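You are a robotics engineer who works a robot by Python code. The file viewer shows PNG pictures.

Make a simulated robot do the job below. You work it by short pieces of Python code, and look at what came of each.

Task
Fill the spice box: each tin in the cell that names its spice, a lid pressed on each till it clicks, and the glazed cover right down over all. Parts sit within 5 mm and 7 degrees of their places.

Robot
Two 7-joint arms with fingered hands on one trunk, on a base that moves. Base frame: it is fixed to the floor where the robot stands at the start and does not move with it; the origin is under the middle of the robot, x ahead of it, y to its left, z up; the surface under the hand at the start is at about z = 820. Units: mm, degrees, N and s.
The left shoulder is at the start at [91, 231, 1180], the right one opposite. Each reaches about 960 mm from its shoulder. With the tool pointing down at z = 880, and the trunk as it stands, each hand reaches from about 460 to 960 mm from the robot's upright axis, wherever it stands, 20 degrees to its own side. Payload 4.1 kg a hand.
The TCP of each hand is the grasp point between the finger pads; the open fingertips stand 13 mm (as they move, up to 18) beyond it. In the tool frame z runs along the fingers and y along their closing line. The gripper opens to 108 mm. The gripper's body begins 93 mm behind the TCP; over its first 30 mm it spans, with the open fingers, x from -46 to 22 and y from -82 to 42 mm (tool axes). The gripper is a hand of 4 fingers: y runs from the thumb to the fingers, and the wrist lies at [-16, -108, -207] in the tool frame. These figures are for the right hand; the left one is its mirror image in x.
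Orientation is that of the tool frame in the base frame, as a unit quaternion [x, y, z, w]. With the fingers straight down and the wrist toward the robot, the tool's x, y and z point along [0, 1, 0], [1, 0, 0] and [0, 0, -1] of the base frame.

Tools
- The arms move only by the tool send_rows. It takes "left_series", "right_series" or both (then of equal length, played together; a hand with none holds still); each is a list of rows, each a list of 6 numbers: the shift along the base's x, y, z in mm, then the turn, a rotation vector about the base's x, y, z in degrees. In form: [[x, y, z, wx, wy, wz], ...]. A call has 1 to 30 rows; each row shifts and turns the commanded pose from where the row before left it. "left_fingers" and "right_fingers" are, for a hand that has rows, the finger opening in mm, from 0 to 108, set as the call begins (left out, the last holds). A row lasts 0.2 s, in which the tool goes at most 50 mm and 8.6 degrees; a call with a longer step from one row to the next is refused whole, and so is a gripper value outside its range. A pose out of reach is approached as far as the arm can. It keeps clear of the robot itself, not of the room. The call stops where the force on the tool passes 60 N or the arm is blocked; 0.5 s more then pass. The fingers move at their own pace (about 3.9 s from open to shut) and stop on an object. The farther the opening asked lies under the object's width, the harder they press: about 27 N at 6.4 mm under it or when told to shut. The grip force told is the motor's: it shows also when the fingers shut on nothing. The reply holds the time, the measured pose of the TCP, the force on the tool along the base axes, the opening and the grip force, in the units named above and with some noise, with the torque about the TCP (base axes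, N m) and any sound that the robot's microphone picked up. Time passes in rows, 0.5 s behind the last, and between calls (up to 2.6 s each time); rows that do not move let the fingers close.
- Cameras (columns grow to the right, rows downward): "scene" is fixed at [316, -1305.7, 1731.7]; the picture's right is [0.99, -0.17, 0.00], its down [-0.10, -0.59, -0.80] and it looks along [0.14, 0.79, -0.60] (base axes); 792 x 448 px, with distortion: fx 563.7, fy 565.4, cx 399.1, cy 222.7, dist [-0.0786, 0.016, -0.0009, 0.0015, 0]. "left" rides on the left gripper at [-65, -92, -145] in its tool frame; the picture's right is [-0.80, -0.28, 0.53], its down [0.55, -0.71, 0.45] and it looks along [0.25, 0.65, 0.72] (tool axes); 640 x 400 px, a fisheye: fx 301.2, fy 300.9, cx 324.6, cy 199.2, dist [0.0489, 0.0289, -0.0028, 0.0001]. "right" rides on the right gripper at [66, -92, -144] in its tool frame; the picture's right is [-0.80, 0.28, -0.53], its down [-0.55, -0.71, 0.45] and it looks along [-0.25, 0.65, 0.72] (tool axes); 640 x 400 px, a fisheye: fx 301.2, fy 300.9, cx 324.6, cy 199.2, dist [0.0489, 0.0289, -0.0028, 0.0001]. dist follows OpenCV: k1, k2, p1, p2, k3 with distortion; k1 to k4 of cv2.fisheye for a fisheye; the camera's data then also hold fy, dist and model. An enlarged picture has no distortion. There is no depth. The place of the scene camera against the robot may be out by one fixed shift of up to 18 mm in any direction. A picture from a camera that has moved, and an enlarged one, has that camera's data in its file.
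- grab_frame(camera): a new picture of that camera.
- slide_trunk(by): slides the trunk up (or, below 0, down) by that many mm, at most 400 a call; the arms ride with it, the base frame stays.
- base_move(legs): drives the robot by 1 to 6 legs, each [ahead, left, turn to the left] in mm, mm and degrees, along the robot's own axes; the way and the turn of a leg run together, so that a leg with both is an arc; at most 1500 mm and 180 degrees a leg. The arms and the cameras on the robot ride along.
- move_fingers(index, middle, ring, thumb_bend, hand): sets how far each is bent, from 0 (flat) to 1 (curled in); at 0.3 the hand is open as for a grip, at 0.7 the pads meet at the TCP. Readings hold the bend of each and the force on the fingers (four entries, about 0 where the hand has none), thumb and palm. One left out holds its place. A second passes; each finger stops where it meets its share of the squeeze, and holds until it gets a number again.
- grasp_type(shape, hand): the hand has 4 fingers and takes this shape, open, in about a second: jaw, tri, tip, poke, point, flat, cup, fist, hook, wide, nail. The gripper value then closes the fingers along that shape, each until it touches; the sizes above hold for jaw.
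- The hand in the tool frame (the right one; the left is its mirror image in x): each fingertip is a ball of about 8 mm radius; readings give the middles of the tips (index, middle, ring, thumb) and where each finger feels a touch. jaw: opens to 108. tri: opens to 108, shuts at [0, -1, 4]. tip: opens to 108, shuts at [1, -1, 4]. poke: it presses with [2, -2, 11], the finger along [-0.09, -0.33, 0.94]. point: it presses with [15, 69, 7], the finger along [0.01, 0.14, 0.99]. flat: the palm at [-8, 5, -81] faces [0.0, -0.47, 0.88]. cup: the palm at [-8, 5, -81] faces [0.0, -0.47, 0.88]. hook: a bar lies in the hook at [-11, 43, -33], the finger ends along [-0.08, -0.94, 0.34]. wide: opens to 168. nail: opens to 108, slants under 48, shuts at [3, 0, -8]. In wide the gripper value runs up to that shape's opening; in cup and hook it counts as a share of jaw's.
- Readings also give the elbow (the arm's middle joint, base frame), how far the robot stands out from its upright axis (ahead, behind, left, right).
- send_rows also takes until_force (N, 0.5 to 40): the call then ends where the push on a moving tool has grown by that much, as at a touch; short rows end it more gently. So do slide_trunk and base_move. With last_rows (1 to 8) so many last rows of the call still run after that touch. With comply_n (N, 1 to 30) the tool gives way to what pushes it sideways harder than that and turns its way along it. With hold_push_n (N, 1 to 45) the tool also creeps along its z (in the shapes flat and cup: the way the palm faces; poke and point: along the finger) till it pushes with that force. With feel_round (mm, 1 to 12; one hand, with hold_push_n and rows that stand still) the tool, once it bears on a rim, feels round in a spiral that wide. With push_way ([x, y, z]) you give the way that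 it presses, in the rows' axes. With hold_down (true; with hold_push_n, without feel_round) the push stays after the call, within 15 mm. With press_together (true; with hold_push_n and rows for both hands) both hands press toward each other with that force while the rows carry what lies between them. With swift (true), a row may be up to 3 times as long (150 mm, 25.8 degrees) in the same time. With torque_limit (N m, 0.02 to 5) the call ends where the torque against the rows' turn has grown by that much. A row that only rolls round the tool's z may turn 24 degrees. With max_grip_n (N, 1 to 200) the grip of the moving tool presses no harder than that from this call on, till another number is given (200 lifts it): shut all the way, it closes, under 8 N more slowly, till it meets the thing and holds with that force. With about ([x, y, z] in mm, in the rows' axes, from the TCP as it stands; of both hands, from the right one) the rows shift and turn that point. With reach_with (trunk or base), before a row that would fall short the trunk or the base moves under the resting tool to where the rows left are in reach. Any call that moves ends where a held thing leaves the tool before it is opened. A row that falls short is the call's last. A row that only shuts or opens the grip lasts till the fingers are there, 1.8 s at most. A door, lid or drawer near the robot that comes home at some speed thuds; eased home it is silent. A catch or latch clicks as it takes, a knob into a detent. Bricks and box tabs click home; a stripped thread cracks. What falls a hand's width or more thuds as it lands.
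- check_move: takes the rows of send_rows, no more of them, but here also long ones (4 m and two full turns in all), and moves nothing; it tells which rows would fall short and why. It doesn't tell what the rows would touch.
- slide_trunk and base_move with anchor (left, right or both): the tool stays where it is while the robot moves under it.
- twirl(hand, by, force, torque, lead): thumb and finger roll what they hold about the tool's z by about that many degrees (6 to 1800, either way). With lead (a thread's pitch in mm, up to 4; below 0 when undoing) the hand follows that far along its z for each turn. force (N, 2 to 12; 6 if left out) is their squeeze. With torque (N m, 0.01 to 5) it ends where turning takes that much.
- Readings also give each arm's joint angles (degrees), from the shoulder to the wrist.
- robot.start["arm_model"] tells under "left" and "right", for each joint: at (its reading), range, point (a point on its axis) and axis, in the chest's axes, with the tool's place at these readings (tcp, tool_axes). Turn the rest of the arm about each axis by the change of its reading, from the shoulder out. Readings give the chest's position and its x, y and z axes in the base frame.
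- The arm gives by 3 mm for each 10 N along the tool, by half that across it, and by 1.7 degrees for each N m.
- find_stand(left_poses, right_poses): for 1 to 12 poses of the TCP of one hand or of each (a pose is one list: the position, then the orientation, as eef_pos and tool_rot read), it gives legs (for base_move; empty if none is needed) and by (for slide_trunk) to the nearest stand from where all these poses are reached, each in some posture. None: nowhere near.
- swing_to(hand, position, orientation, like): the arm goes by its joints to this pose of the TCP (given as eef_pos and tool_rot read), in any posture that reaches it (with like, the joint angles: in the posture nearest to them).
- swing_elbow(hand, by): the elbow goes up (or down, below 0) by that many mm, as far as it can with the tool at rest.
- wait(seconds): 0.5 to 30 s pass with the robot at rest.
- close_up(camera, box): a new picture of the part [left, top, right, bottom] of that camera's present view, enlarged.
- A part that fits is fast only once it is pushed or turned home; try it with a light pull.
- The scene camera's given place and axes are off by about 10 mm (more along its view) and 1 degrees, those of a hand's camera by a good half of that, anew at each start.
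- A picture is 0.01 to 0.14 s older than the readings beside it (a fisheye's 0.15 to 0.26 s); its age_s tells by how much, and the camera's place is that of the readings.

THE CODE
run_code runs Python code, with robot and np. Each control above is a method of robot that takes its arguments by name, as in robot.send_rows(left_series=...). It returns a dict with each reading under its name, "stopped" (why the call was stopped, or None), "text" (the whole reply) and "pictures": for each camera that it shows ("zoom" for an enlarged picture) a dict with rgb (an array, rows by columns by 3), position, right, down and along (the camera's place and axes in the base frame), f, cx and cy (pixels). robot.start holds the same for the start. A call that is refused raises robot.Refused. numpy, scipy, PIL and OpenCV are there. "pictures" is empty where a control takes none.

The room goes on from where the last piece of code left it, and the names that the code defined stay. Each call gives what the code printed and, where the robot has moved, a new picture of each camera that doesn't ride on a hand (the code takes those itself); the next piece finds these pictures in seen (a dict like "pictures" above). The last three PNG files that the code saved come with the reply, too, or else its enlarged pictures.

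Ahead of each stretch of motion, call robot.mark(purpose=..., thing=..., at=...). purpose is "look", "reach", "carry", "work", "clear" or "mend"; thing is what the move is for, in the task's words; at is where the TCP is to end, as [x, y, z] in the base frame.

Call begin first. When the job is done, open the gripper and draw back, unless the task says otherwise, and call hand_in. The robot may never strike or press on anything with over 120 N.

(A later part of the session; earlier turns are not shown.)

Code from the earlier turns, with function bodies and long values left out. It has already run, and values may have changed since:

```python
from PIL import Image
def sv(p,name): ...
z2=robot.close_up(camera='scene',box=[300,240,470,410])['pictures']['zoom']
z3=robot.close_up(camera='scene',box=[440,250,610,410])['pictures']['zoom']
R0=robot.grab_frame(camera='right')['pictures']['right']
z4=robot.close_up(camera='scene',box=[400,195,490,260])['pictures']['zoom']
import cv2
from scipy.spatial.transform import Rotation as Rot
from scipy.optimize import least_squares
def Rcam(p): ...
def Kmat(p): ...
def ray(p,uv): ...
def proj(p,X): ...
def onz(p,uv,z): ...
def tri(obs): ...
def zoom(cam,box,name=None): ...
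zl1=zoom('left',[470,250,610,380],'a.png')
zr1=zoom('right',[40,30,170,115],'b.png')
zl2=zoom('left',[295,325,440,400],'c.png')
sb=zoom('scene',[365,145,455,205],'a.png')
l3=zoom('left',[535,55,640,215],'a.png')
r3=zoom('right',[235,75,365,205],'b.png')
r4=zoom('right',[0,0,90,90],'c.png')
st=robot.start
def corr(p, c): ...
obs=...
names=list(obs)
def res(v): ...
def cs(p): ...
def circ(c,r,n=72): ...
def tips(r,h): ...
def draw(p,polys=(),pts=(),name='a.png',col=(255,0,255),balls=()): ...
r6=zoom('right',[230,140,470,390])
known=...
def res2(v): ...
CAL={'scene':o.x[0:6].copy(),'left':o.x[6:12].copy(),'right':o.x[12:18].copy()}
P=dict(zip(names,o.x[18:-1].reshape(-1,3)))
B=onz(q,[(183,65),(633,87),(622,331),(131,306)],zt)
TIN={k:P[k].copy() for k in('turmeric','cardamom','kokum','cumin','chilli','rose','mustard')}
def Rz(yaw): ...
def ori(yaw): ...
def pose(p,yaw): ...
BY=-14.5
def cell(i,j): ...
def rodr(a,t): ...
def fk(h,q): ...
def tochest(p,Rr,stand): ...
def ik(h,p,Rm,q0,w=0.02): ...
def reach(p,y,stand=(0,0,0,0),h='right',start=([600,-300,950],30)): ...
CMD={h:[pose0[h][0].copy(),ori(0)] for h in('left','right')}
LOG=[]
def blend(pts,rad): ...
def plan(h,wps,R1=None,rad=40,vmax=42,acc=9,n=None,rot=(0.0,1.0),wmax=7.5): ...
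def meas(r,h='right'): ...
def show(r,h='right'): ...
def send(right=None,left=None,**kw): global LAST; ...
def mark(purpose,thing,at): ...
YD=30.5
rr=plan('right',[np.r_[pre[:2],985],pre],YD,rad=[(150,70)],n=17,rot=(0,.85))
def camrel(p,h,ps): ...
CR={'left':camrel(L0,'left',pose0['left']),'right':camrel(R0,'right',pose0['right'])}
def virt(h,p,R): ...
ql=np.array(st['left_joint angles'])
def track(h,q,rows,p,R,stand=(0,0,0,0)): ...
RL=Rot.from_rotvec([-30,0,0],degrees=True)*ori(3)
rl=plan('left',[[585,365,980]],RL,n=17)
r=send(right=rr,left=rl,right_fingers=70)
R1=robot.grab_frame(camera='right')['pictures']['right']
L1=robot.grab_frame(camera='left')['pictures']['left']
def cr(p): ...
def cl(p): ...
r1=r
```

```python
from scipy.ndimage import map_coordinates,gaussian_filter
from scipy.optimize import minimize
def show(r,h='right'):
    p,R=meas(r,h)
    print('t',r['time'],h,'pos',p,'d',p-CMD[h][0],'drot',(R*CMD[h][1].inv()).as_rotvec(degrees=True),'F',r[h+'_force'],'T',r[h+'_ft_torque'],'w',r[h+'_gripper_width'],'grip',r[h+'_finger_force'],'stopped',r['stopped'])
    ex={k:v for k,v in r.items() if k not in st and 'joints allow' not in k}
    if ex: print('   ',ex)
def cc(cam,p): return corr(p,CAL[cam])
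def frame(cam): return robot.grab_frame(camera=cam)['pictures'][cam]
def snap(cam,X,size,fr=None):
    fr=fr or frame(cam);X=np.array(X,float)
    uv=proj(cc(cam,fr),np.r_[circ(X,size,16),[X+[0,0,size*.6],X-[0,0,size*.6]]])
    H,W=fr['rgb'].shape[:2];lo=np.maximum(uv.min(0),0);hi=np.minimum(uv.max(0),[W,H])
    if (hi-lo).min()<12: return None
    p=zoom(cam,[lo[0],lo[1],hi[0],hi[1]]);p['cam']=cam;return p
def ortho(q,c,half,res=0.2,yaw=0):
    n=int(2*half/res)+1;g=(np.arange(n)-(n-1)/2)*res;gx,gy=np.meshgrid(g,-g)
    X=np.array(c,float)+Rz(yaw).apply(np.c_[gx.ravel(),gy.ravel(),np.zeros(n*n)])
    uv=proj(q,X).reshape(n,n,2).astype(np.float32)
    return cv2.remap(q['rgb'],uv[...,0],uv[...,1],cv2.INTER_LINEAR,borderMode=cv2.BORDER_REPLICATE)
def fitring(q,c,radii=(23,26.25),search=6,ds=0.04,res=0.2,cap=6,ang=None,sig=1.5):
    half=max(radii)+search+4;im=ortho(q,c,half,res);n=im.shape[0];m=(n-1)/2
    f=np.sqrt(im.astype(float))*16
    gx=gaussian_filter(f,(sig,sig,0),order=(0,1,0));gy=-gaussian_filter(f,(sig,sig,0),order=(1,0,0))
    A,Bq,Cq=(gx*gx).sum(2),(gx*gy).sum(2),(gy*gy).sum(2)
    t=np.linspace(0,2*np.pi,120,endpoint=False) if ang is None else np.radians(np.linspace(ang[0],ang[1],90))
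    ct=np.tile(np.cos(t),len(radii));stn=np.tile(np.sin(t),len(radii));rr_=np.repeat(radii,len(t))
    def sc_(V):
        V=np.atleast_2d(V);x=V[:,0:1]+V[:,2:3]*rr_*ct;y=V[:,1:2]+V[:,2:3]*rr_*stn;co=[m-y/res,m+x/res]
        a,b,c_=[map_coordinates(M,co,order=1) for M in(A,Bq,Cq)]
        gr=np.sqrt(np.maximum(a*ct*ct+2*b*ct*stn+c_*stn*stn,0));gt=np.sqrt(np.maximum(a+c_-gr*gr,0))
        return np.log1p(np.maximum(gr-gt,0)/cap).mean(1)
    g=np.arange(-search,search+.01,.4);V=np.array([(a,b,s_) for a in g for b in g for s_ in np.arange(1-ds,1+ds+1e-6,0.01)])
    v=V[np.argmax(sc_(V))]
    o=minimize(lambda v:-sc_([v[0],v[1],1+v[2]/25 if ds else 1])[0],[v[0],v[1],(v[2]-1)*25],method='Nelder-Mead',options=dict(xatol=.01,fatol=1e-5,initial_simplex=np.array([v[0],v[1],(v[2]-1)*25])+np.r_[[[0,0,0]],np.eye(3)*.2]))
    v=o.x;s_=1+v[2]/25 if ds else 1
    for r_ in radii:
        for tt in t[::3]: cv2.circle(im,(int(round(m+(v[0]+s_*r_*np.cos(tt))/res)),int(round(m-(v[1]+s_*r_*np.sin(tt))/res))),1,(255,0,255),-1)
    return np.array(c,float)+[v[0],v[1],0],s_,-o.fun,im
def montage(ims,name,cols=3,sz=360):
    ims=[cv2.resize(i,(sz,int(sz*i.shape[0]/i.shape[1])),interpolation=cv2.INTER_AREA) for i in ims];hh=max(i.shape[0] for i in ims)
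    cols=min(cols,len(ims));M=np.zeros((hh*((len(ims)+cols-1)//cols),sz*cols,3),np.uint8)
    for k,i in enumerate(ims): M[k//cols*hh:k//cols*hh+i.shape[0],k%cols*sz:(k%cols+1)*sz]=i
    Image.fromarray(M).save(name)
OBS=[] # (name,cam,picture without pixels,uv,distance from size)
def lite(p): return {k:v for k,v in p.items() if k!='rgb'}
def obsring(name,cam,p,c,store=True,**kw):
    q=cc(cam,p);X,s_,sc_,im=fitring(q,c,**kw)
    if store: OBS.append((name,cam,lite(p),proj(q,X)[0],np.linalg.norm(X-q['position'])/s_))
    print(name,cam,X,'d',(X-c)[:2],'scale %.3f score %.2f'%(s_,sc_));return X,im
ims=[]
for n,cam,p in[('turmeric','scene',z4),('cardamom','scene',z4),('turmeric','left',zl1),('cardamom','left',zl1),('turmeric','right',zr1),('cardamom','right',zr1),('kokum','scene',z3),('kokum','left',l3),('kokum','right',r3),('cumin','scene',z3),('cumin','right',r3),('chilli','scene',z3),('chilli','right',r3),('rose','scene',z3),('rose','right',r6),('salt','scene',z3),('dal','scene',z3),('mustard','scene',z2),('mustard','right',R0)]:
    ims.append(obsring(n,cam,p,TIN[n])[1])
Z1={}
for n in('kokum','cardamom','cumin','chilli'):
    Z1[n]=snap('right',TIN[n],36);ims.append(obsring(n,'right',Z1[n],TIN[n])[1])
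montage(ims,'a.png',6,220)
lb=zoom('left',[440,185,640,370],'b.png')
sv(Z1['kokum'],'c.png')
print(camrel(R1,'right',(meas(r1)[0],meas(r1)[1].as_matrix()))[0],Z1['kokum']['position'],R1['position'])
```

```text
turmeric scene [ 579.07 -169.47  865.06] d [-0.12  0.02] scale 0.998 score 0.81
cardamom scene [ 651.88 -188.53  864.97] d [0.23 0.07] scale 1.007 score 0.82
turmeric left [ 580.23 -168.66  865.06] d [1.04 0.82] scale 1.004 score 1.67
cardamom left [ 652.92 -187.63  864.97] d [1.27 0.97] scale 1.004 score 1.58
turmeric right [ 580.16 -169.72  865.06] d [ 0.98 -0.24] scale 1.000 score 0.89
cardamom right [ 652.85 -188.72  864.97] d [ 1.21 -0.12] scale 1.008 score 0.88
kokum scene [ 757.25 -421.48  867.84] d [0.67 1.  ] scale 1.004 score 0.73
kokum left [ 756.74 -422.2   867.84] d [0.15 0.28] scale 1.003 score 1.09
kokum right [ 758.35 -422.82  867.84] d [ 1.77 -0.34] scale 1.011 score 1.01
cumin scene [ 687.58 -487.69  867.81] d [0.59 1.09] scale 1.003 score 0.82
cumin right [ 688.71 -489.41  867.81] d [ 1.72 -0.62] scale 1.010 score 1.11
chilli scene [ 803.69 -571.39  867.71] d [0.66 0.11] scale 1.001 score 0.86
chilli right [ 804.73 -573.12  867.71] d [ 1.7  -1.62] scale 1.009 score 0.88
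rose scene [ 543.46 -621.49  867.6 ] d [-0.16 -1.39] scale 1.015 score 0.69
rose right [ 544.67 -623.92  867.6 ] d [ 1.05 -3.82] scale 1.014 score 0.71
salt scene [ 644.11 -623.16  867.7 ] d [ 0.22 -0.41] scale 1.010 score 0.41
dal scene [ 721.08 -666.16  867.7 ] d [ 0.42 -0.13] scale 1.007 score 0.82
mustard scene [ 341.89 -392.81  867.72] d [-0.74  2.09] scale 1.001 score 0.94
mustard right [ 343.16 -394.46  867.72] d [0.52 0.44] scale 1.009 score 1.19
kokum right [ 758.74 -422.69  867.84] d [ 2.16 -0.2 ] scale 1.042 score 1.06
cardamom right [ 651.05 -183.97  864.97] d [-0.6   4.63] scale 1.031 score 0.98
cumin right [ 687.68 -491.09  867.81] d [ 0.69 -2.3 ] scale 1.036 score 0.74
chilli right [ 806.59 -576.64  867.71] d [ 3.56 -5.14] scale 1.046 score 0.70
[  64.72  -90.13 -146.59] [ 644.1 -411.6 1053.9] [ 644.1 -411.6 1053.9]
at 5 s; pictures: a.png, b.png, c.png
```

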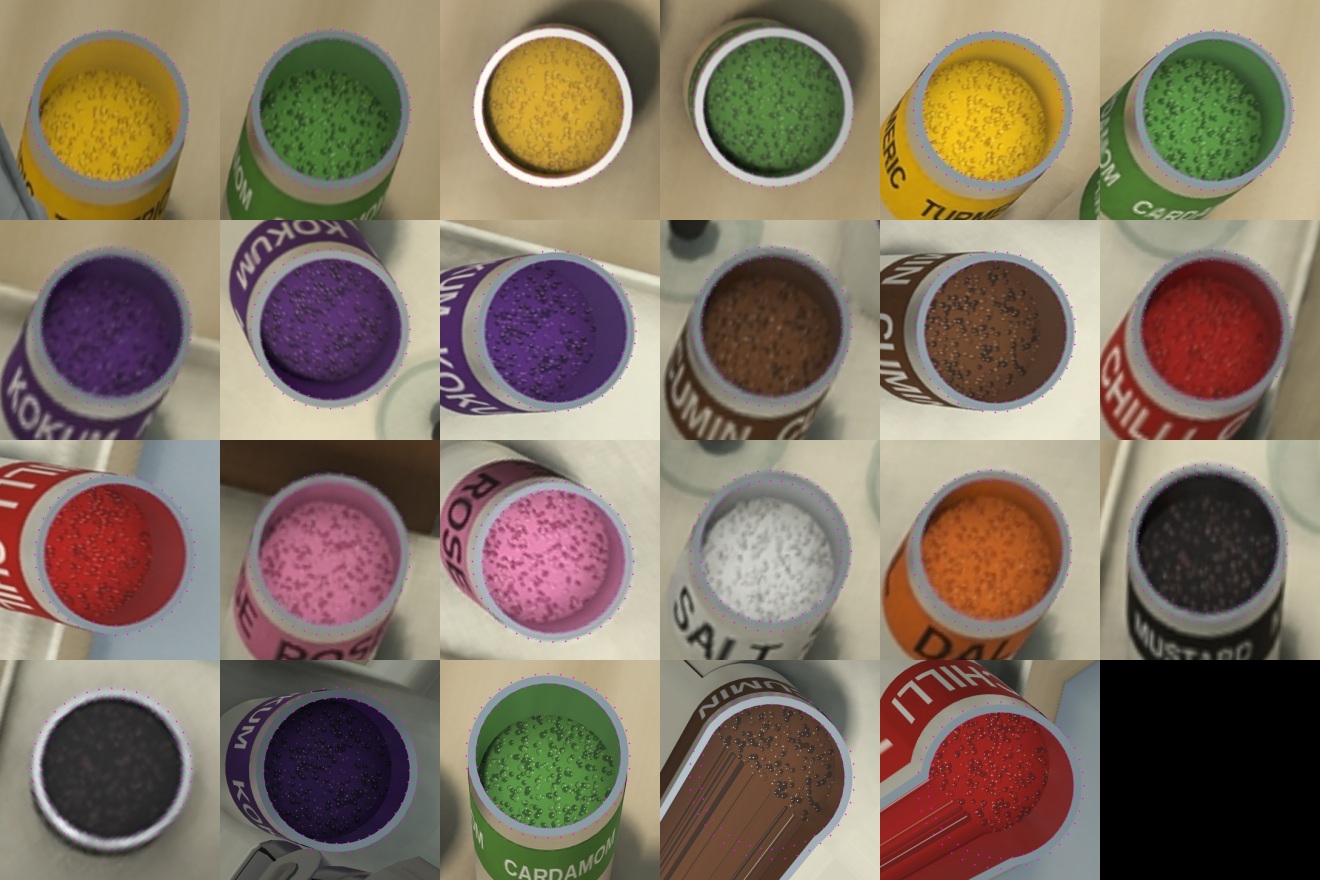

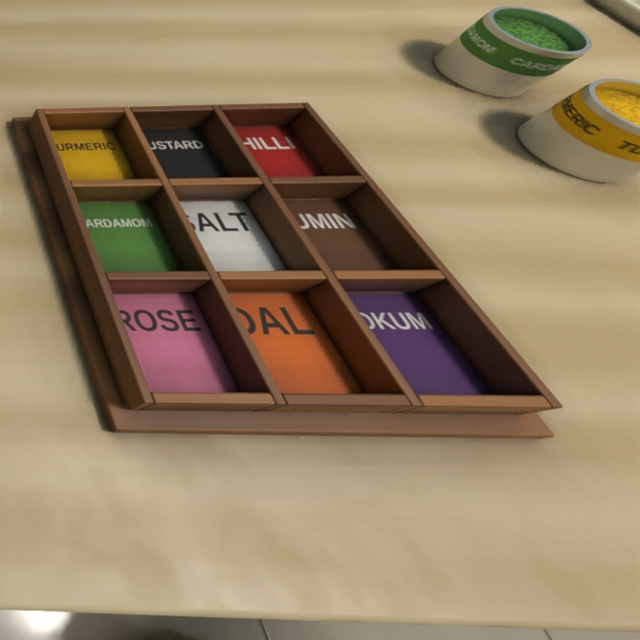

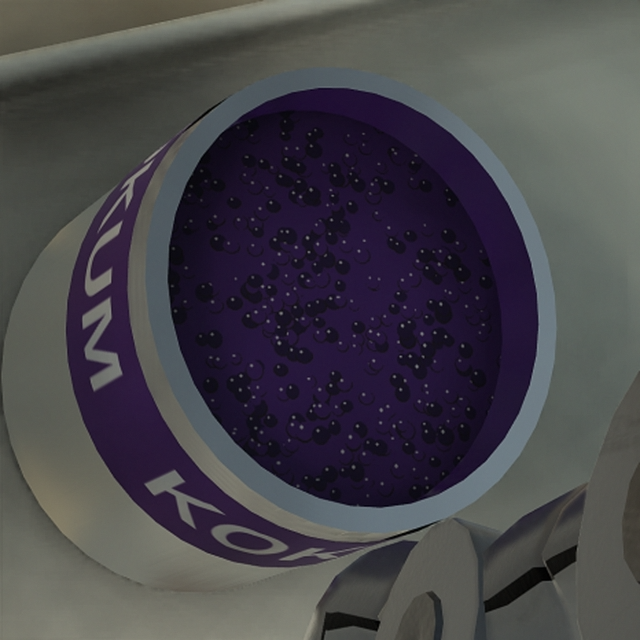

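```python
KN=[({'s':'scene','l':'left','r':'right'}[c],lite(p),uv,x) for c,p,uv,x in known]
MAN=[(n,{'s':'scene','l':'left','r':'right'}[c],lite(p),uv,None) for n in names if n not in TIN for c,p,uv in obs[n]]
GROUPS=[['turmeric','cardamom'],['kokum','cumin','chilli','rose','mustard','salt','dal'],['k1','k2','k3','k4'],['c1','c2','c3','c4'],['b2','b3'],['g00','g02','g20','g22']]
def BA(verbose=True,skn=1.5):
    A=OBS+MAN;nm=sorted({o[0] for o in A});cams=['scene','left','right']
    views=sorted({(o[1],tuple(o[2]['position'])) for o in A if o[1]!='scene'})
    ci=np.array([cams.index(o[1]) for o in A]);ni=np.array([nm.index(o[0]) for o in A])
    vi=np.array([views.index((o[1],tuple(o[2]['position']))) if o[1]!='scene' else len(views) for o in A])
    Rm=np.array([Rcam(o[2]) for o in A]);Pm=np.array([o[2]['position'] for o in A]);dc=np.array([Rcam(o[2]).T@ray(o[2],o[3])[0] for o in A])
    dist=np.array([o[4] or 0 for o in A]);hd=dist>0;man=np.arange(len(A))>=len(OBS)
    kc=np.array([cams.index(k[0]) for k in KN]);kR=np.array([Rcam(k[1]) for k in KN]);kP=np.array([k[1]['position'] for k in KN]);kd=np.array([Rcam(k[1]).T@ray(k[1],k[2])[0] for k in KN]);kX=np.array([k[3] for k in KN])
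    X0=np.array([P.get(n,TIN.get(n)) for n in nm]);nv=len(views)
    def f(v,full=False):
        C=v[:18].reshape(3,6);X=v[20:20+3*len(nm)].reshape(-1,3);V=np.r_[v[20+3*len(nm):].reshape(-1,6),np.zeros((1,6))]
        o=Pm+np.einsum('nij,nj->ni',Rm,C[ci,:3])+V[vi,:3]
        d=Rot.from_rotvec(V[vi,3:],degrees=True).apply(np.einsum('nij,nj->ni',Rm,Rot.from_rotvec(C[ci,3:],degrees=True).apply(dc)))
        D=X[ni]-o;L=np.linalg.norm(D,axis=1);e=D-d*(D*d).sum(1)[:,None];sg=np.where(man,1.0,0.2+np.where(ci==0,.0002,.0005)*L)
        ed=np.where(hd,L/np.maximum(dist*v[19],1)-1,0)
        if full: return e,ed
        ko=kP+np.einsum('nij,nj->ni',kR,C[kc,:3]);kdd=np.einsum('nij,nj->ni',kR,Rot.from_rotvec(C[kc,3:],degrees=True).apply(kd))
        r=[(e/sg[:,None]).ravel(),ed/.005,(np.cross(kX+[0,0,v[18]]-ko,kdd)/skn).ravel(),[v[18]/2],(C/np.array([[12]*3+[1]*3,[5]*3+[.6]*3,[5]*3+[.6]*3])).ravel(),(V[:-1]/([.4]*3+[.08]*3)).ravel()]
        for g in GROUPS:
            z=np.array([X[nm.index(k),2] for k in g if k in nm])
            if len(z)>1:r.append((z-z.mean())/.2)
        return np.concatenate(r)
    o=least_squares(f,np.r_[CAL['scene'],CAL['left'],CAL['right'],1,1,X0.ravel(),np.zeros(6*nv)],loss='soft_l1',f_scale=2,x_scale='jac')
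    sd=np.sqrt(np.diag(np.linalg.pinv(o.jac.T@o.jac)))
    for k,c in enumerate(cams): CAL[c]=o.x[6*k:6*k+6].copy();print(c,CAL[c],'+-',sd[6*k:6*k+6])
    print('cost',o.cost,'tipz',o.x[18],'scale',o.x[19],sd[19])
    for k,n in enumerate(nm):
        P[n]=o.x[20+3*k:23+3*k].copy()
        if verbose: print(n,P[n],sd[20+3*k:23+3*k])
    if verbose:
        print(o.x[20+3*len(nm):].reshape(-1,6))
        e,ed=f(o.x,True)
        for a,x,y in zip(A,e,ed):
            if np.linalg.norm(x)>.8 or abs(y)>.008: print('  res',a[0],a[1],x,round(y,3))
    return o
o=BA()
BC=B.mean(0);BC[2]=P['b3'][2]
montage([ortho(cl(lb),BC,115,.25,BY),ortho(cs(sb),BC,115,.25,BY)],'a.png',2,921)
```

```text
scene [-15.02  -5.96   4.98  -0.09   0.22  -0.5 ] +- [2.62 2.92 2.94 0.12 0.12 0.1 ]
left [-1.75 -4.53  9.59 -0.26 -0.25 -0.27] +- [1.71 1.5  2.28 0.26 0.3  0.16]
right [-3.24  0.75  0.93 -0.36  0.03  0.08] +- [1.21 1.12 1.57 0.13 0.13 0.11]
cost 28.03644801611797 tipz 0.7434809791661043 scale 0.9994400500511957 0.002291843361576024
b2 [691.44 163.41 853.84] [1.87 2.96 2.64]
b3 [646.97 -14.04 853.89] [1.26 1.66 2.62]
bp3 [654.38 -22.71 830.63] [1.29 1.65 2.67]
c1 [ 442.99 -336.65  894.14] [1.01 1.39 2.16]
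c2 [ 639.04 -385.08  894.14] [1.28 1.23 2.16]
c3 [ 590.84 -578.1   894.13] [1.27 1.18 2.15]
c4 [ 394.51 -531.26  894.17] [1.06 1.26 2.16]
cardamom [ 651.5  -189.75  867.62] [0.83 0.82 2.07]
chilli [ 801.66 -571.19  871.39] [1.22 0.99 2.03]
ck [ 517.3  -457.28  918.12] [1.2  1.27 2.51]
cumin [ 686.66 -488.56  871.38] [0.95 0.83 2.03]
dal [ 719.64 -665.8   871.39] [1.3  1.14 2.03]
k1 [ 814.07 -487.48  845.79] [1.4  1.15 2.14]
k2 [ 717.27 -566.7   845.77] [1.41 1.21 2.15]
k3 [ 674.74 -417.47  845.77] [1.17 1.28 2.14]
k4 [ 458.02 -615.21  845.76] [1.15 1.29 2.15]
kokum [ 755.55 -422.54  871.48] [0.99 0.81 2.03]
mustard [ 343.76 -395.52  871.37] [0.81 1.05 2.03]
rose [ 543.35 -621.74  871.35] [0.95 1.   2.03]
salt [ 643.23 -623.35  871.4 ] [1.11 1.09 2.03]
turmeric [ 579.2  -170.95  867.56] [0.84 0.88 2.08]
[[ 0.03 -0.12 -0.03 -0.01  0.    0.  ]
 [-0.06  0.07  0.32  0.03 -0.02  0.01]
 [ 0.   -0.07 -0.47 -0.02  0.02 -0.05]]
  res kokum right [-0.05  0.01 -0.03] 0.009
  res chilli right [ 0.   -0.08  0.07] 0.01
  res k1 left [-0.36  0.54 -0.63] 0.0
  res c2 scene [-0.67 -0.2  -0.48] 0.0
  res c2 right [0.67 0.2  0.7 ] 0.0
  res c3 right [ 0.61 -0.06  0.52] 0.0
  res c4 scene [-0.17 -0.62 -0.58] 0.0
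  res b2 scene [-1.46  0.39 -0.  ] 0.0
  res b2 right [ 1.4  -0.41  0.71] 0.0
at 5 s; pictures: a.png
```

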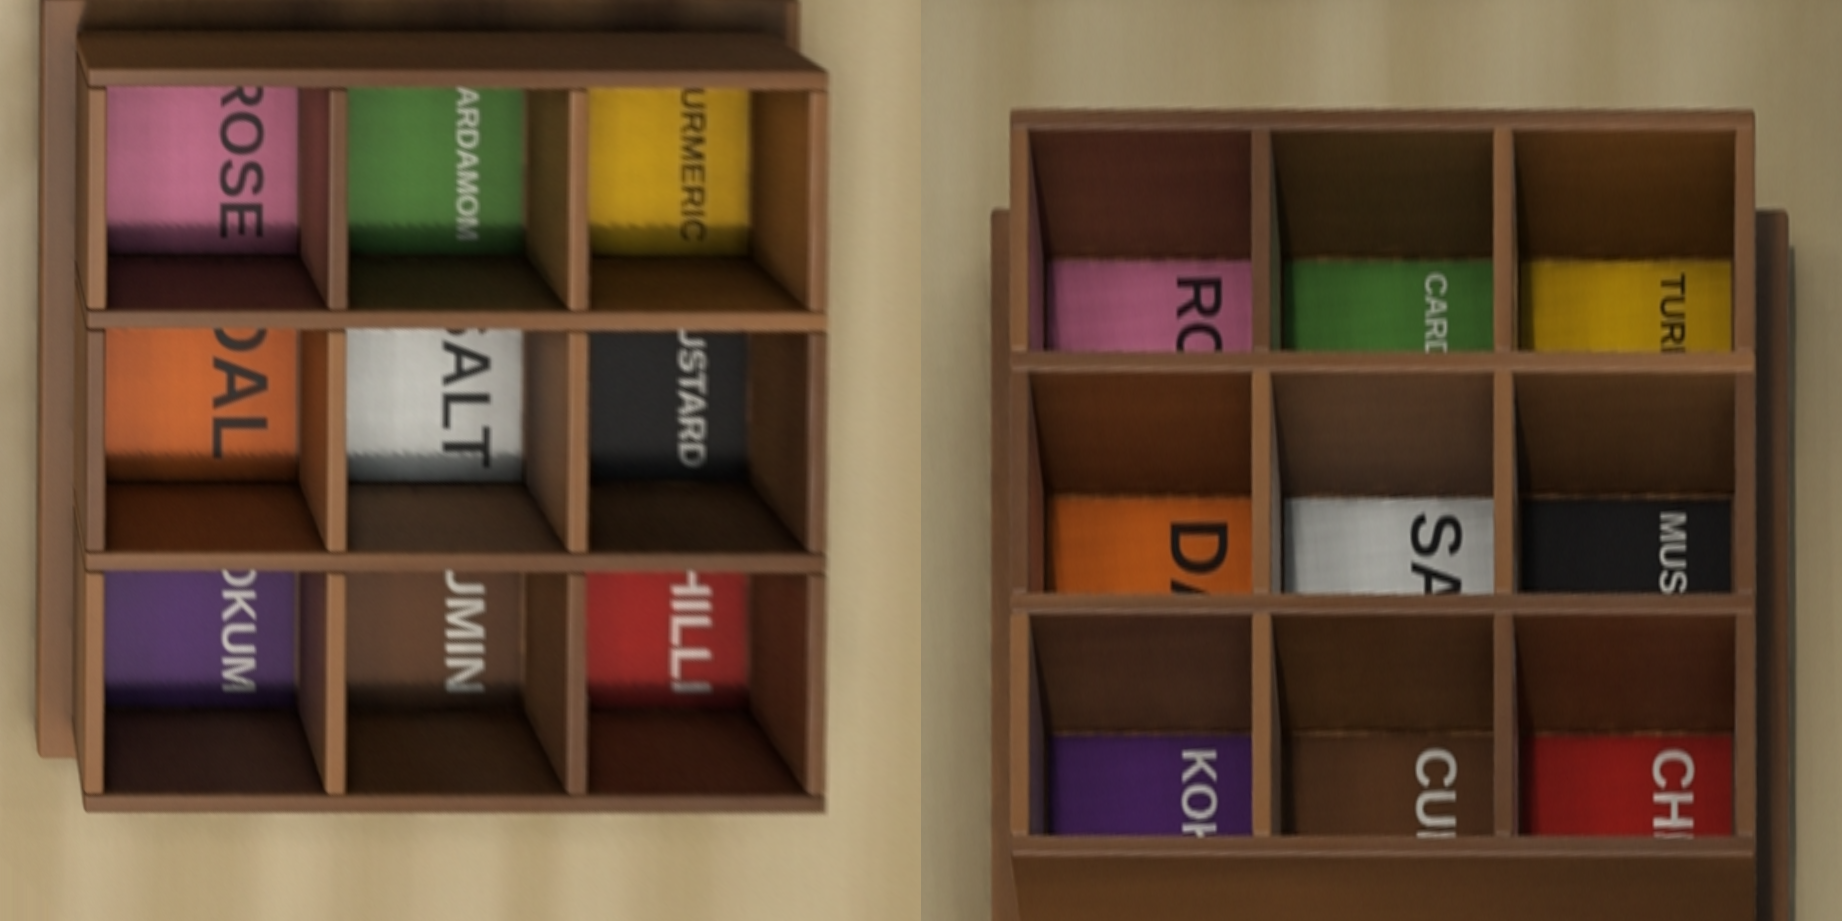

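```python
PITCH=60.3;WALL=4.4
def fitgrid(q,c,yaw,cells=None,search=12,full=True,res=.25,cap=3,mask=None):
    half=115;im=ortho(q,c,half,res,yaw);m=(im.shape[0]-1)/2;f=np.sqrt(im.astype(float))*16
    gx=np.linalg.norm(gaussian_filter(f,(3,1.3,0),order=(0,1,0)),axis=2);gy=np.linalg.norm(gaussian_filter(f,(1.3,3,0),order=(1,0,0)),axis=2)
    hw=(PITCH-WALL)/2;t=np.linspace(-hw+3,hw-3,10);Vx=[];Vy=[]
    for i,j in(cells or [(i,j) for i in range(3) for j in range(3)]):
        for s_ in(-1,1):
            Vx+=[((i-1)*PITCH+s_*hw,(j-1)*PITCH+a) for a in t];Vy+=[((i-1)*PITCH+a,(j-1)*PITCH+s_*hw) for a in t]
    Vx=np.array(Vx);Vy=np.array(Vy)
    def T(v,X):
        u=X/90;den=1+(u@v[6:8])/90
        return (X+u@np.array([[v[2]+v[4],v[3]+v[5]],[-v[3]+v[5],v[2]-v[4]]]))/den[:,None]+v[:2]
    def sc_(v):
        a=T(v,Vx);b=T(v,Vy)
        return np.log1p(np.r_[map_coordinates(gx,[m-a[:,1]/res,m+a[:,0]/res],order=1),map_coordinates(gy,[m-b[:,1]/res,m+b[:,0]/res],order=1)]/cap).mean()
    g=np.arange(-search,search+.01,.5);v=np.zeros(8)
    for k in(0,1):
        best=[]
        for s_ in np.arange(-2,2.1,.5):
            for a in g: w=v.copy();w[k]=a;w[2]=s_;best.append((sc_(w),w))
        v=max(best,key=lambda x:x[0])[1]
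    for n in((4,8) if full else (4,)):
        o=minimize(lambda w:-sc_(np.r_[w,np.zeros(8-n)]),v[:n],method='Nelder-Mead',options=dict(xatol=.01,fatol=1e-6,maxiter=3000,initial_simplex=v[:n]+np.r_[[np.zeros(n)],np.eye(n)*.4]));v[:n]=o.x
    for a in np.r_[T(v,Vx),T(v,Vy)]: cv2.circle(im,(int(round(m+a[0]/res)),int(round(m-a[1]/res))),1,(255,0,255),-1)
    print('grid',v,'score',-o.fun)
    return (lambda i,j:np.array(c)+Rz(yaw).apply([*T(v,np.array([[(i-1)*PITCH,(j-1)*PITCH]]))[0],0])),im
def obsgrid(cam,p,**kw):
    q=cc(cam,p);F,im=fitgrid(q,BC,BY,**kw)
    for i in(0,2):
        for j in(0,2):
            n='g%d%d'%(i,j);P.setdefault(n,F(i,j));OBS.append((n,cam,lite(p),proj(q,F(i,j))[0],None))
    return im
montage([obsgrid('left',lb),obsgrid('scene',sb),fitgrid(cl(zl2),BC,BY,cells=[(2,0),(1,0)],full=False)[1],fitgrid(cr(r4),BC,BY,cells=[(2,0),(1,0),(2,1),(2,2),(1,1)],full=False)[1]],'a.png',2,700)
MAN=[m for m in MAN if m[0]!='b2'];GROUPS[-1]+=['b3']
o=BA()
```

```text
grid [-0.75  4.76 -0.1  -0.37 -0.27  0.04  0.14  0.12] score 1.6514021382333406
grid [ 0.07 -5.69 -0.03  0.05  0.12 -0.04  0.13 -0.13] score 1.569698070338346
grid [ 6.73  0.   -1.02 -0.24  0.    0.    0.    0.  ] score 1.4192759157733907
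grid [-0.53 -6.83 -0.74  0.    0.    0.    0.    0.  ] score 1.5461796088875064
scene [-17.25  -3.4    5.46  -0.02   0.33  -0.48] +- [2.25 2.59 2.8  0.1  0.1  0.1 ]
left [-0.24 -3.68  9.52 -0.16 -0.44 -0.19] +- [1.62 1.44 2.19 0.24 0.28 0.14]
right [-3.99  1.19  2.1  -0.37  0.02  0.1 ] +- [1.18 1.08 1.53 0.13 0.13 0.1 ]
cost 31.53670809103881 tipz -0.5035034271829598 scale 1.0003843259106229 0.002203604074176706
b3 [648.69 -11.16 849.43] [1.13 1.43 1.7 ]
bp3 [655.34 -21.52 828.55] [1.23 1.61 2.48]
c1 [ 443.19 -336.29  892.45] [1.   1.32 2.05]
c2 [ 639.36 -384.83  892.44] [1.28 1.2  2.05]
c3 [ 590.87 -578.02  892.43] [1.23 1.15 2.05]
c4 [ 394.48 -531.11  892.47] [1.05 1.21 2.05]
cardamom [ 652.01 -189.21  865.9 ] [0.81 0.79 1.93]
chilli [ 801.98 -571.16  869.59] [1.17 0.96 1.92]
ck [ 517.4  -457.11  916.47] [1.2  1.24 2.43]
cumin [ 686.94 -488.4   869.59] [0.94 0.79 1.91]
dal [ 719.56 -665.96  869.6 ] [1.22 1.12 1.92]
g00 [507.12  58.72 849.34] [1.   1.44 1.68]
g02 [538.06 176.77 849.3 ] [0.98 1.26 1.69]
g20 [624.63  28.09 849.37] [1.02 1.39 1.68]
g22 [655.57 145.89 849.34] [1.05 1.27 1.69]
k1 [ 814.61 -487.29  843.89] [1.37 1.11 2.02]
k2 [ 717.53 -566.59  843.87] [1.38 1.17 2.02]
k3 [ 675.21 -417.    843.87] [1.17 1.22 2.02]
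k4 [ 457.99 -615.08  843.86] [1.13 1.21 2.02]
kokum [ 756.   -422.33  869.67] [0.97 0.77 1.91]
mustard [ 343.83 -395.18  869.59] [0.79 0.95 1.91]
rose [ 543.34 -621.65  869.57] [0.92 0.94 1.92]
salt [ 643.16 -623.39  869.6 ] [1.06 1.06 1.92]
turmeric [ 579.7  -170.34  865.83] [0.8  0.83 1.94]
[[-0.12 -0.14  0.01 -0.03  0.03 -0.01]
 [ 0.13 -0.03  0.02  0.01 -0.03 -0.01]
 [-0.16  0.11  0.36  0.03 -0.    0.03]
 [ 0.12 -0.02 -0.58 -0.01  0.01 -0.07]]
  res mustard scene [ 0.31 -0.08 -0.07] -0.008
  res kokum right [-0.04  0.04 -0.03] 0.009
  res chilli right [-0.02 -0.07  0.05] 0.01
  res k1 left [-0.4   0.52 -0.63] 0.0
  res c2 scene [-0.72 -0.19 -0.5 ] 0.0
  res c2 right [0.73 0.19 0.76] 0.0
  res c4 scene [-0.08 -0.64 -0.59] 0.0
  res b3 scene [-0.47 -0.98 -1.62] 0.0
  res b3 right [-0.29 -0.59 -0.99] 0.0
  res b3 left [0.74 1.71 0.55] 0.0
at 5 s; pictures: a.png
```

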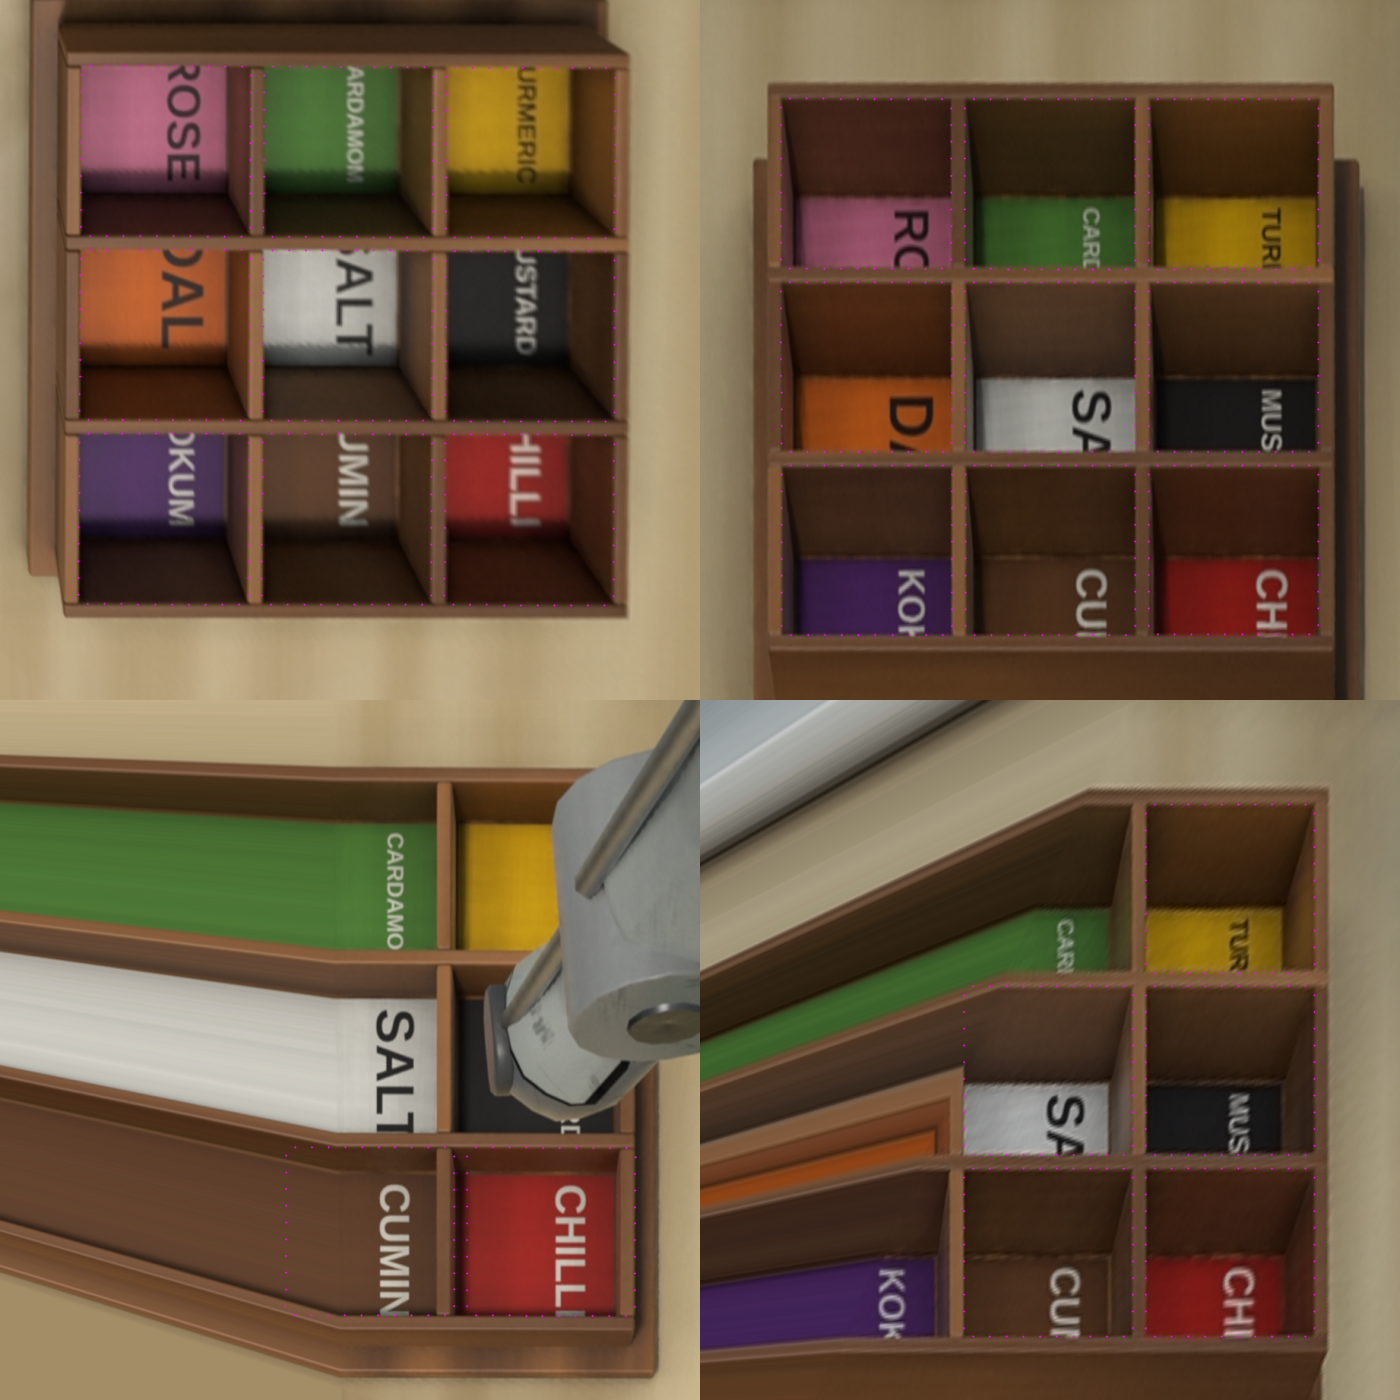

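```python
def setbox():
    global BC,BY,PITCH
    G=np.array([P[k] for k in('g00','g02','g20','g22')]);BC=G.mean(0)
    ex=(G[2]+G[3]-G[0]-G[1])/4;ey=(G[1]+G[3]-G[0]-G[2])/4
    BY=(np.degrees(np.arctan2(ex[1],ex[0]))+np.degrees(np.arctan2(-ey[0],ey[1])))/2;PITCH=(np.linalg.norm(ex)+np.linalg.norm(ey))/2
    for k in TIN: TIN[k]=P[k].copy()
    print('box',BC,BY,PITCH)
setbox()
D=np.array([-2,1.3,2.2])
tg=np.r_[TIN['kokum'][:2]-Rz(YD).apply([.6,0,0])[:2],865]
mark('reach','kokum tin',tg)
r=send(plan('right',[tg-D],acc=5))
Z2=snap('right',TIN['kokum'],40);X,im=obsring('kokum','right',Z2,TIN['kokum']);
Zc=snap('right',TIN['cardamom'],40);X2,im2=obsring('cardamom','right',Zc,TIN['cardamom'])
montage([im,im2],'a.png');draw(cr(Z2),balls=tips(r,'right'),name='b.png')
p=snap('scene',TIN['kokum']+[0,0,30],90);draw(cs(p),balls=tips(r,'right'),name='c.png')
print(meas(r)[1].inv().apply(X-meas(r)[0]),camrel(Z2,'right',(meas(r)[0],meas(r)[1].as_matrix()))[0],r['right_fingertips'])
```

```text
box [581.35 102.37 849.34] -14.682885779001701 60.84609918918237
t 7.0 right pos [ 757.9 -421.6  864.6] d [0.42 2.33 1.8 ] drot [0.06 0.1  0.01] F [-0.1, 0.2, 0.6] T [0.0, 0.05, -0.04] w 70.8 grip 0.1 stopped None
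kokum right [ 757.34 -419.86  869.67] d [1.34 2.46] scale 1.044 score 0.22
cardamom right [ 652.33 -195.45  865.9 ] d [ 0.32 -6.24] scale 0.985 score 0.96
[ 1.79  0.4  -5.07] [  63.94  -92.85 -145.2 ] [[9.6, 42.0, 3.9], [-10.1, 42.5, 4.4], [-26.7, -7.9, -60.6], [-4.5, -42.8, 3.2]]
at 7 s; pictures: scene, a.png, b.png, c.png
```

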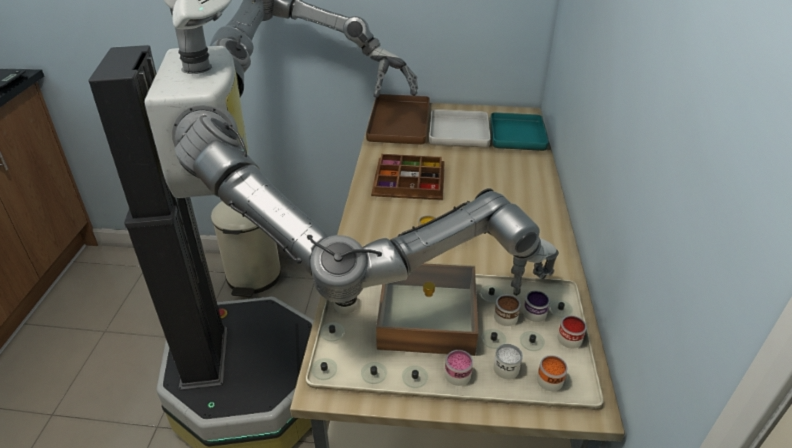

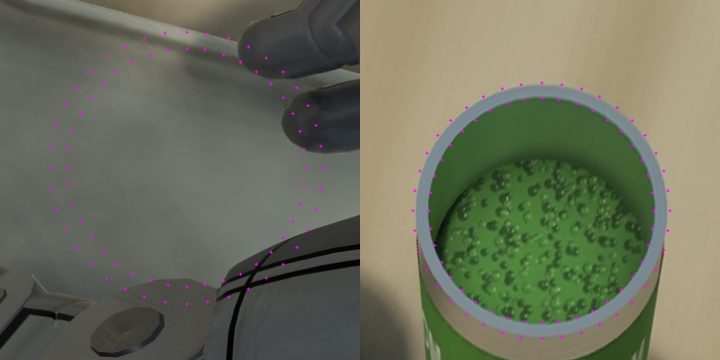

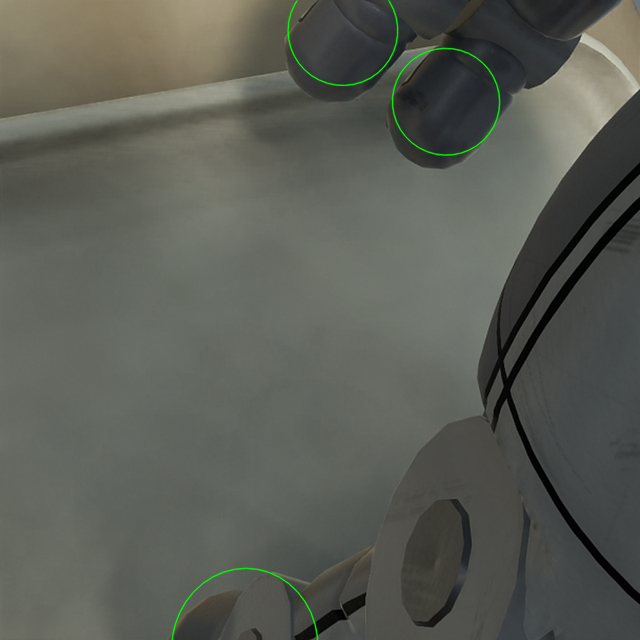

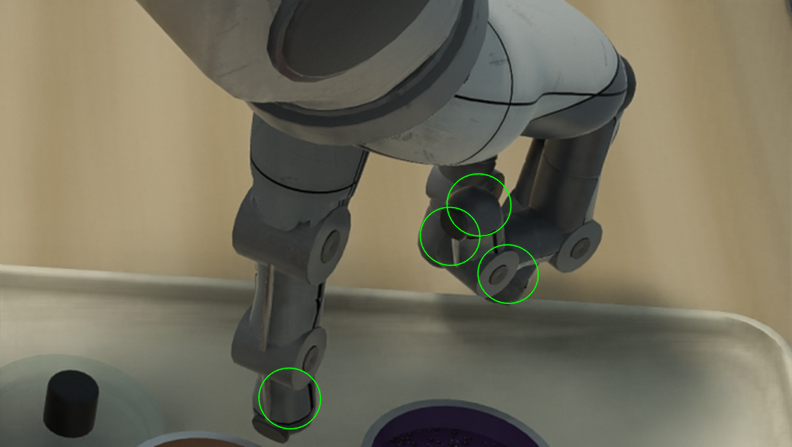

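```python
print(r['text'])
OBS=OBS[:-2]
za=zoom('scene',[470,265,600,400],'a.png')
S=frame('scene');k2=onz(cs(S),(537,298),869.6)[0];print(k2)
ims=[]
X,im=obsring('kokum2','scene',snap('scene',k2,45),k2,store=False,search=8);ims.append(im);k2=X
for n in TIN:
    if n!='kokum': ims.append(obsring(n,'scene',snap('scene',TIN[n],45),TIN[n],store=False)[1])
ims.append(obsring('cardamom','right',Zc,TIN['cardamom'],store=False,search=10)[1])
montage(ims,'b.png',5,240)
R2=frame('right');draw(cr(R2),polys=[circ(v,26.3) for v in [*TIN.values(),k2]],name='c.png')
print(lite(R2))
```

```text
time: 7.0
left_eef_pos: [583.5, 366.5, 981.6]
left_tool_rot: [0.666, 0.7, -0.186, 0.178]
left_force: [-0.9, 0.2, -0.2]
left_ft_torque: [0.01, 0.02, -0.03]
left_gripper_width: 108.0
left_finger_force: 0.0
left_shape: jaw
left_bend: [0.3, 0.3, 0.3, 0.3]
left_finger forces: [0.0, 0.0, 0.0, 0.0, 0.1, 0.1]
left_fingertips: [[-9.1, 61.3, 3.9], [10.8, 62.0, 4.3], [27.7, 61.8, -0.9], [6.6, -60.7, 1.9]]
left_joint angles: [51.4, 96.9, -63.6, 102.2, -63.5, 31.2, -161.4]
left_elbow: [174.0, 607.8, 1225.1]
right_eef_pos: [757.9, -421.6, 864.6]
right_tool_rot: [0.496, 0.868, 0.0, -0.001]
right_force: [-0.1, 0.2, 0.6]
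right_ft_torque: [0.0, 0.05, -0.04]
right_gripper_width: 70.8
right_finger_force: 0.1
right_shape: tri
right_bend: [0.44, 0.44, 0.95, 0.43]
right_finger forces: [0.1, 0.0, 0.1, 0.0, 0.0, 0.0]
right_fingertips: [[9.6, 42.0, 3.9], [-10.1, 42.5, 4.4], [-26.7, -7.9, -60.6], [-4.5, -42.8, 3.2]]
right_joint angles: [45.7, 55.4, -30.7, 77.0, 74.4, -63.7, -12.9]
right_elbow: [326.5, -509.3, 1035.5]
right joints allow a turn about the tool's z of: [150.0, -40.0]
trunk travel left (down, up): [-659.0, 281.0]
robot x, y, heading: [-1.3, -2.0, -0.3]
stands out: [832.0, 289.0, 679.0, 590.0]
chest position: [5.2, 1.0, 1153.3]
chest axes: [[1.0, 0.0, -0.0039], [0.0, 1.0, -0.0003], [0.0039, 0.0003, 1.0]]
[ 753.68 -484.84  869.6 ]
kokum2 scene [ 754.49 -487.57  869.6 ] d [ 0.82 -2.73] scale 1.005 score 0.93
turmeric scene [ 579.83 -170.22  865.83] d [0.14 0.12] scale 1.000 score 0.50
cardamom scene [ 649.56 -195.05  865.9 ] d [-2.45 -5.83] scale 0.972 score 0.16
cumin scene [ 686.84 -488.7   869.59] d [-0.1 -0.3] scale 1.006 score 0.90
chilli scene [ 801.96 -571.79  869.59] d [-0.02 -0.63] scale 1.007 score 1.05
rose scene [ 543.18 -622.5   869.57] d [-0.16 -0.85] scale 1.006 score 0.72
mustard scene [ 340.1  -389.12  869.59] d [-3.74  6.07] scale 1.001 score 0.22
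salt scene [ 643.52 -623.63  869.6 ] d [ 0.36 -0.24] scale 1.004 score 0.61
dal scene [ 719.72 -666.19  869.6 ] d [ 0.16 -0.22] scale 1.004 score 1.01
cardamom right [ 652.33 -195.45  865.9 ] d [ 0.32 -6.23] scale 0.985 score 0.96
{'position': array([ 645.7, -413.8, 1010. ]), 'right': array([ 0.65, -0.54,  0.53]), 'down': array([-0.33, -0.83, -0.45]), 'along': array([ 0.69,  0.11, -0.72]), 'f': 301.2, 'cx': 324.6, 'cy': 199.2, 'fy': 300.9, 'dist': array([ 0.05,  0.03, -0.  ,  0.  ]), 'model': 'fisheye', 'age_s': 0.207}
at 7 s; pictures: a.png, b.png, c.png
```

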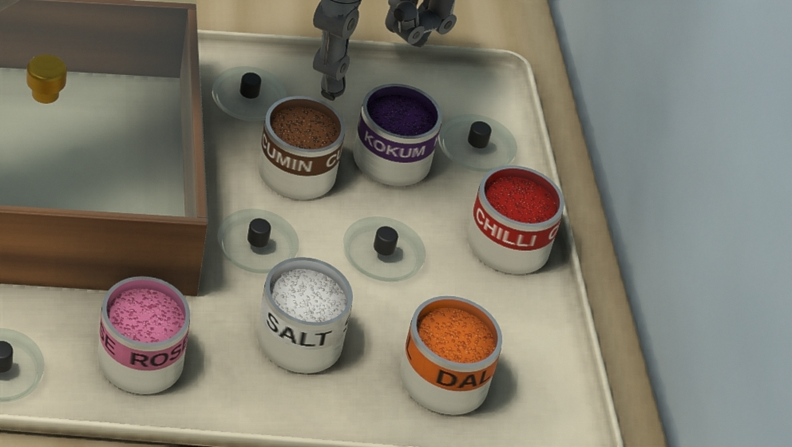

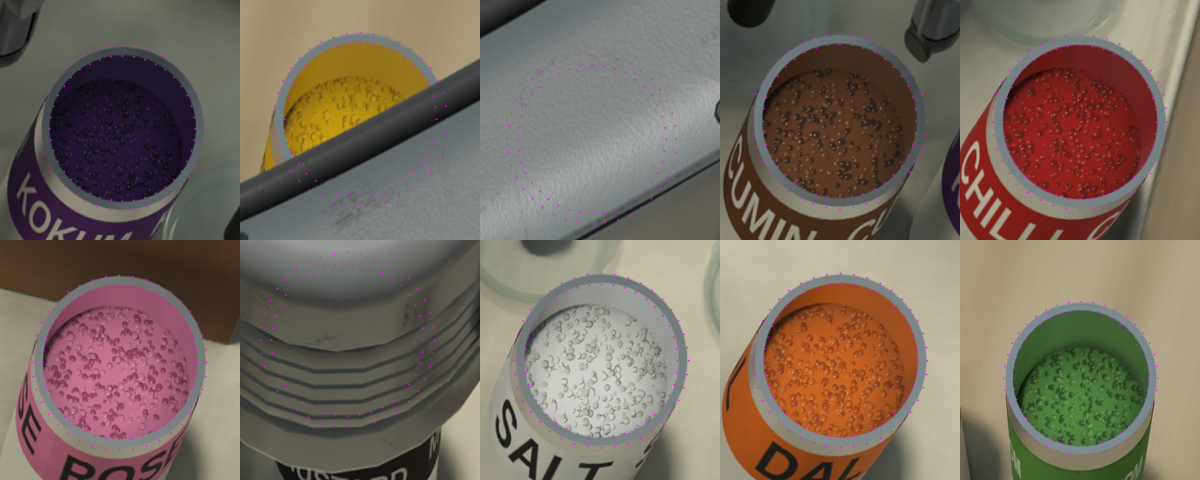

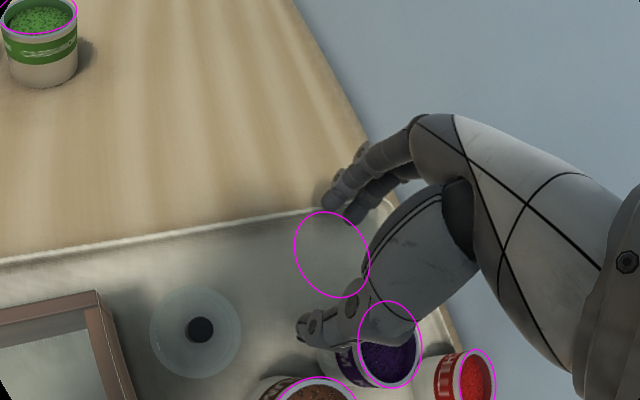

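```python
for p_,r_ in((R0,st),(R1,r1),(R2,r)):
    a,b=camrel(p_,'right',(meas(r_)[0],meas(r_)[1].as_matrix()));print(a,Rot.from_matrix(CR['right'][1].T@b).as_rotvec(degrees=True))
def fkw(r,h='right'):
    x,R,_,_=fk(h,np.array(r[h+'_joint angles']));A=np.array(r['chest axes']).T
    return np.array(r['chest position'])+A@x,Rot.from_matrix(A@R)
for r_,c,_ in LOG: print(fkw(r_)[0]-c,meas(r_)[0]-c)
KOK=np.array([754.5,-487.3,869.6]);D=np.array([-1,1.3,1.7])
tg=np.r_[KOK[:2]-Rz(40).apply([.6,0,0])[:2],865]
rows=plan('right',[np.r_[CMD['right'][0][:2],905],np.r_[(tg-D)[:2],905],np.r_[(tg-D)[:2],890]],40,rad=[(17,25),(25,12)],acc=6,rot=(.2,.9))
t=robot.check_move(right_series=np.r_[rows,[[0,0,-27,0,0,0]]].tolist())['text'];print(t)
if t.startswith('every'):
    mark('mend','kokum tin',tg)
    r=send(rows)
    Z3=snap('right',KOK,40);X,im=obsring('kokum2','right',Z3,KOK,store=False)
    R3=frame('right');draw(cr(R3),polys=[circ(v,26.3) for v in [TIN['cardamom'],KOK]],name='a.png');r3_=r
```

```text
[  64.66  -89.82 -145.58] [0. 0. 0.]
[  64.72  -90.13 -146.59] [ 0.03 -0.21 -0.23]
[  63.94  -92.85 -145.2 ] [ 0.05 -0.09 -0.17]
[-3.13  3.49  6.69] [-2.08  1.28  2.2 ]
[-2.25  3.46  5.28] [0.42 2.33 1.8 ]
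every row is in reach
right fingertips at the last pose, as now bent (base frame): [[781.0, -454.0, 861.0], [794.0, -468.0, 861.0], [766.0, -514.0, 925.0], [725.0, -519.0, 862.0]]
t 9.2 right pos [ 755.5 -488.3  890.8] d [0.46 0.69 0.8 ] drot [ 0.1  -0.05 -0.05] F [-0.5, 0.2, -0.4] T [0.0, 0.02, -0.03] w 70.8 grip 0.0 stopped None
kokum2 right [ 753.08 -488.23  869.6 ] d [-1.42 -0.93] scale 0.986 score 1.11
at 9 s; pictures: scene, a.png
```

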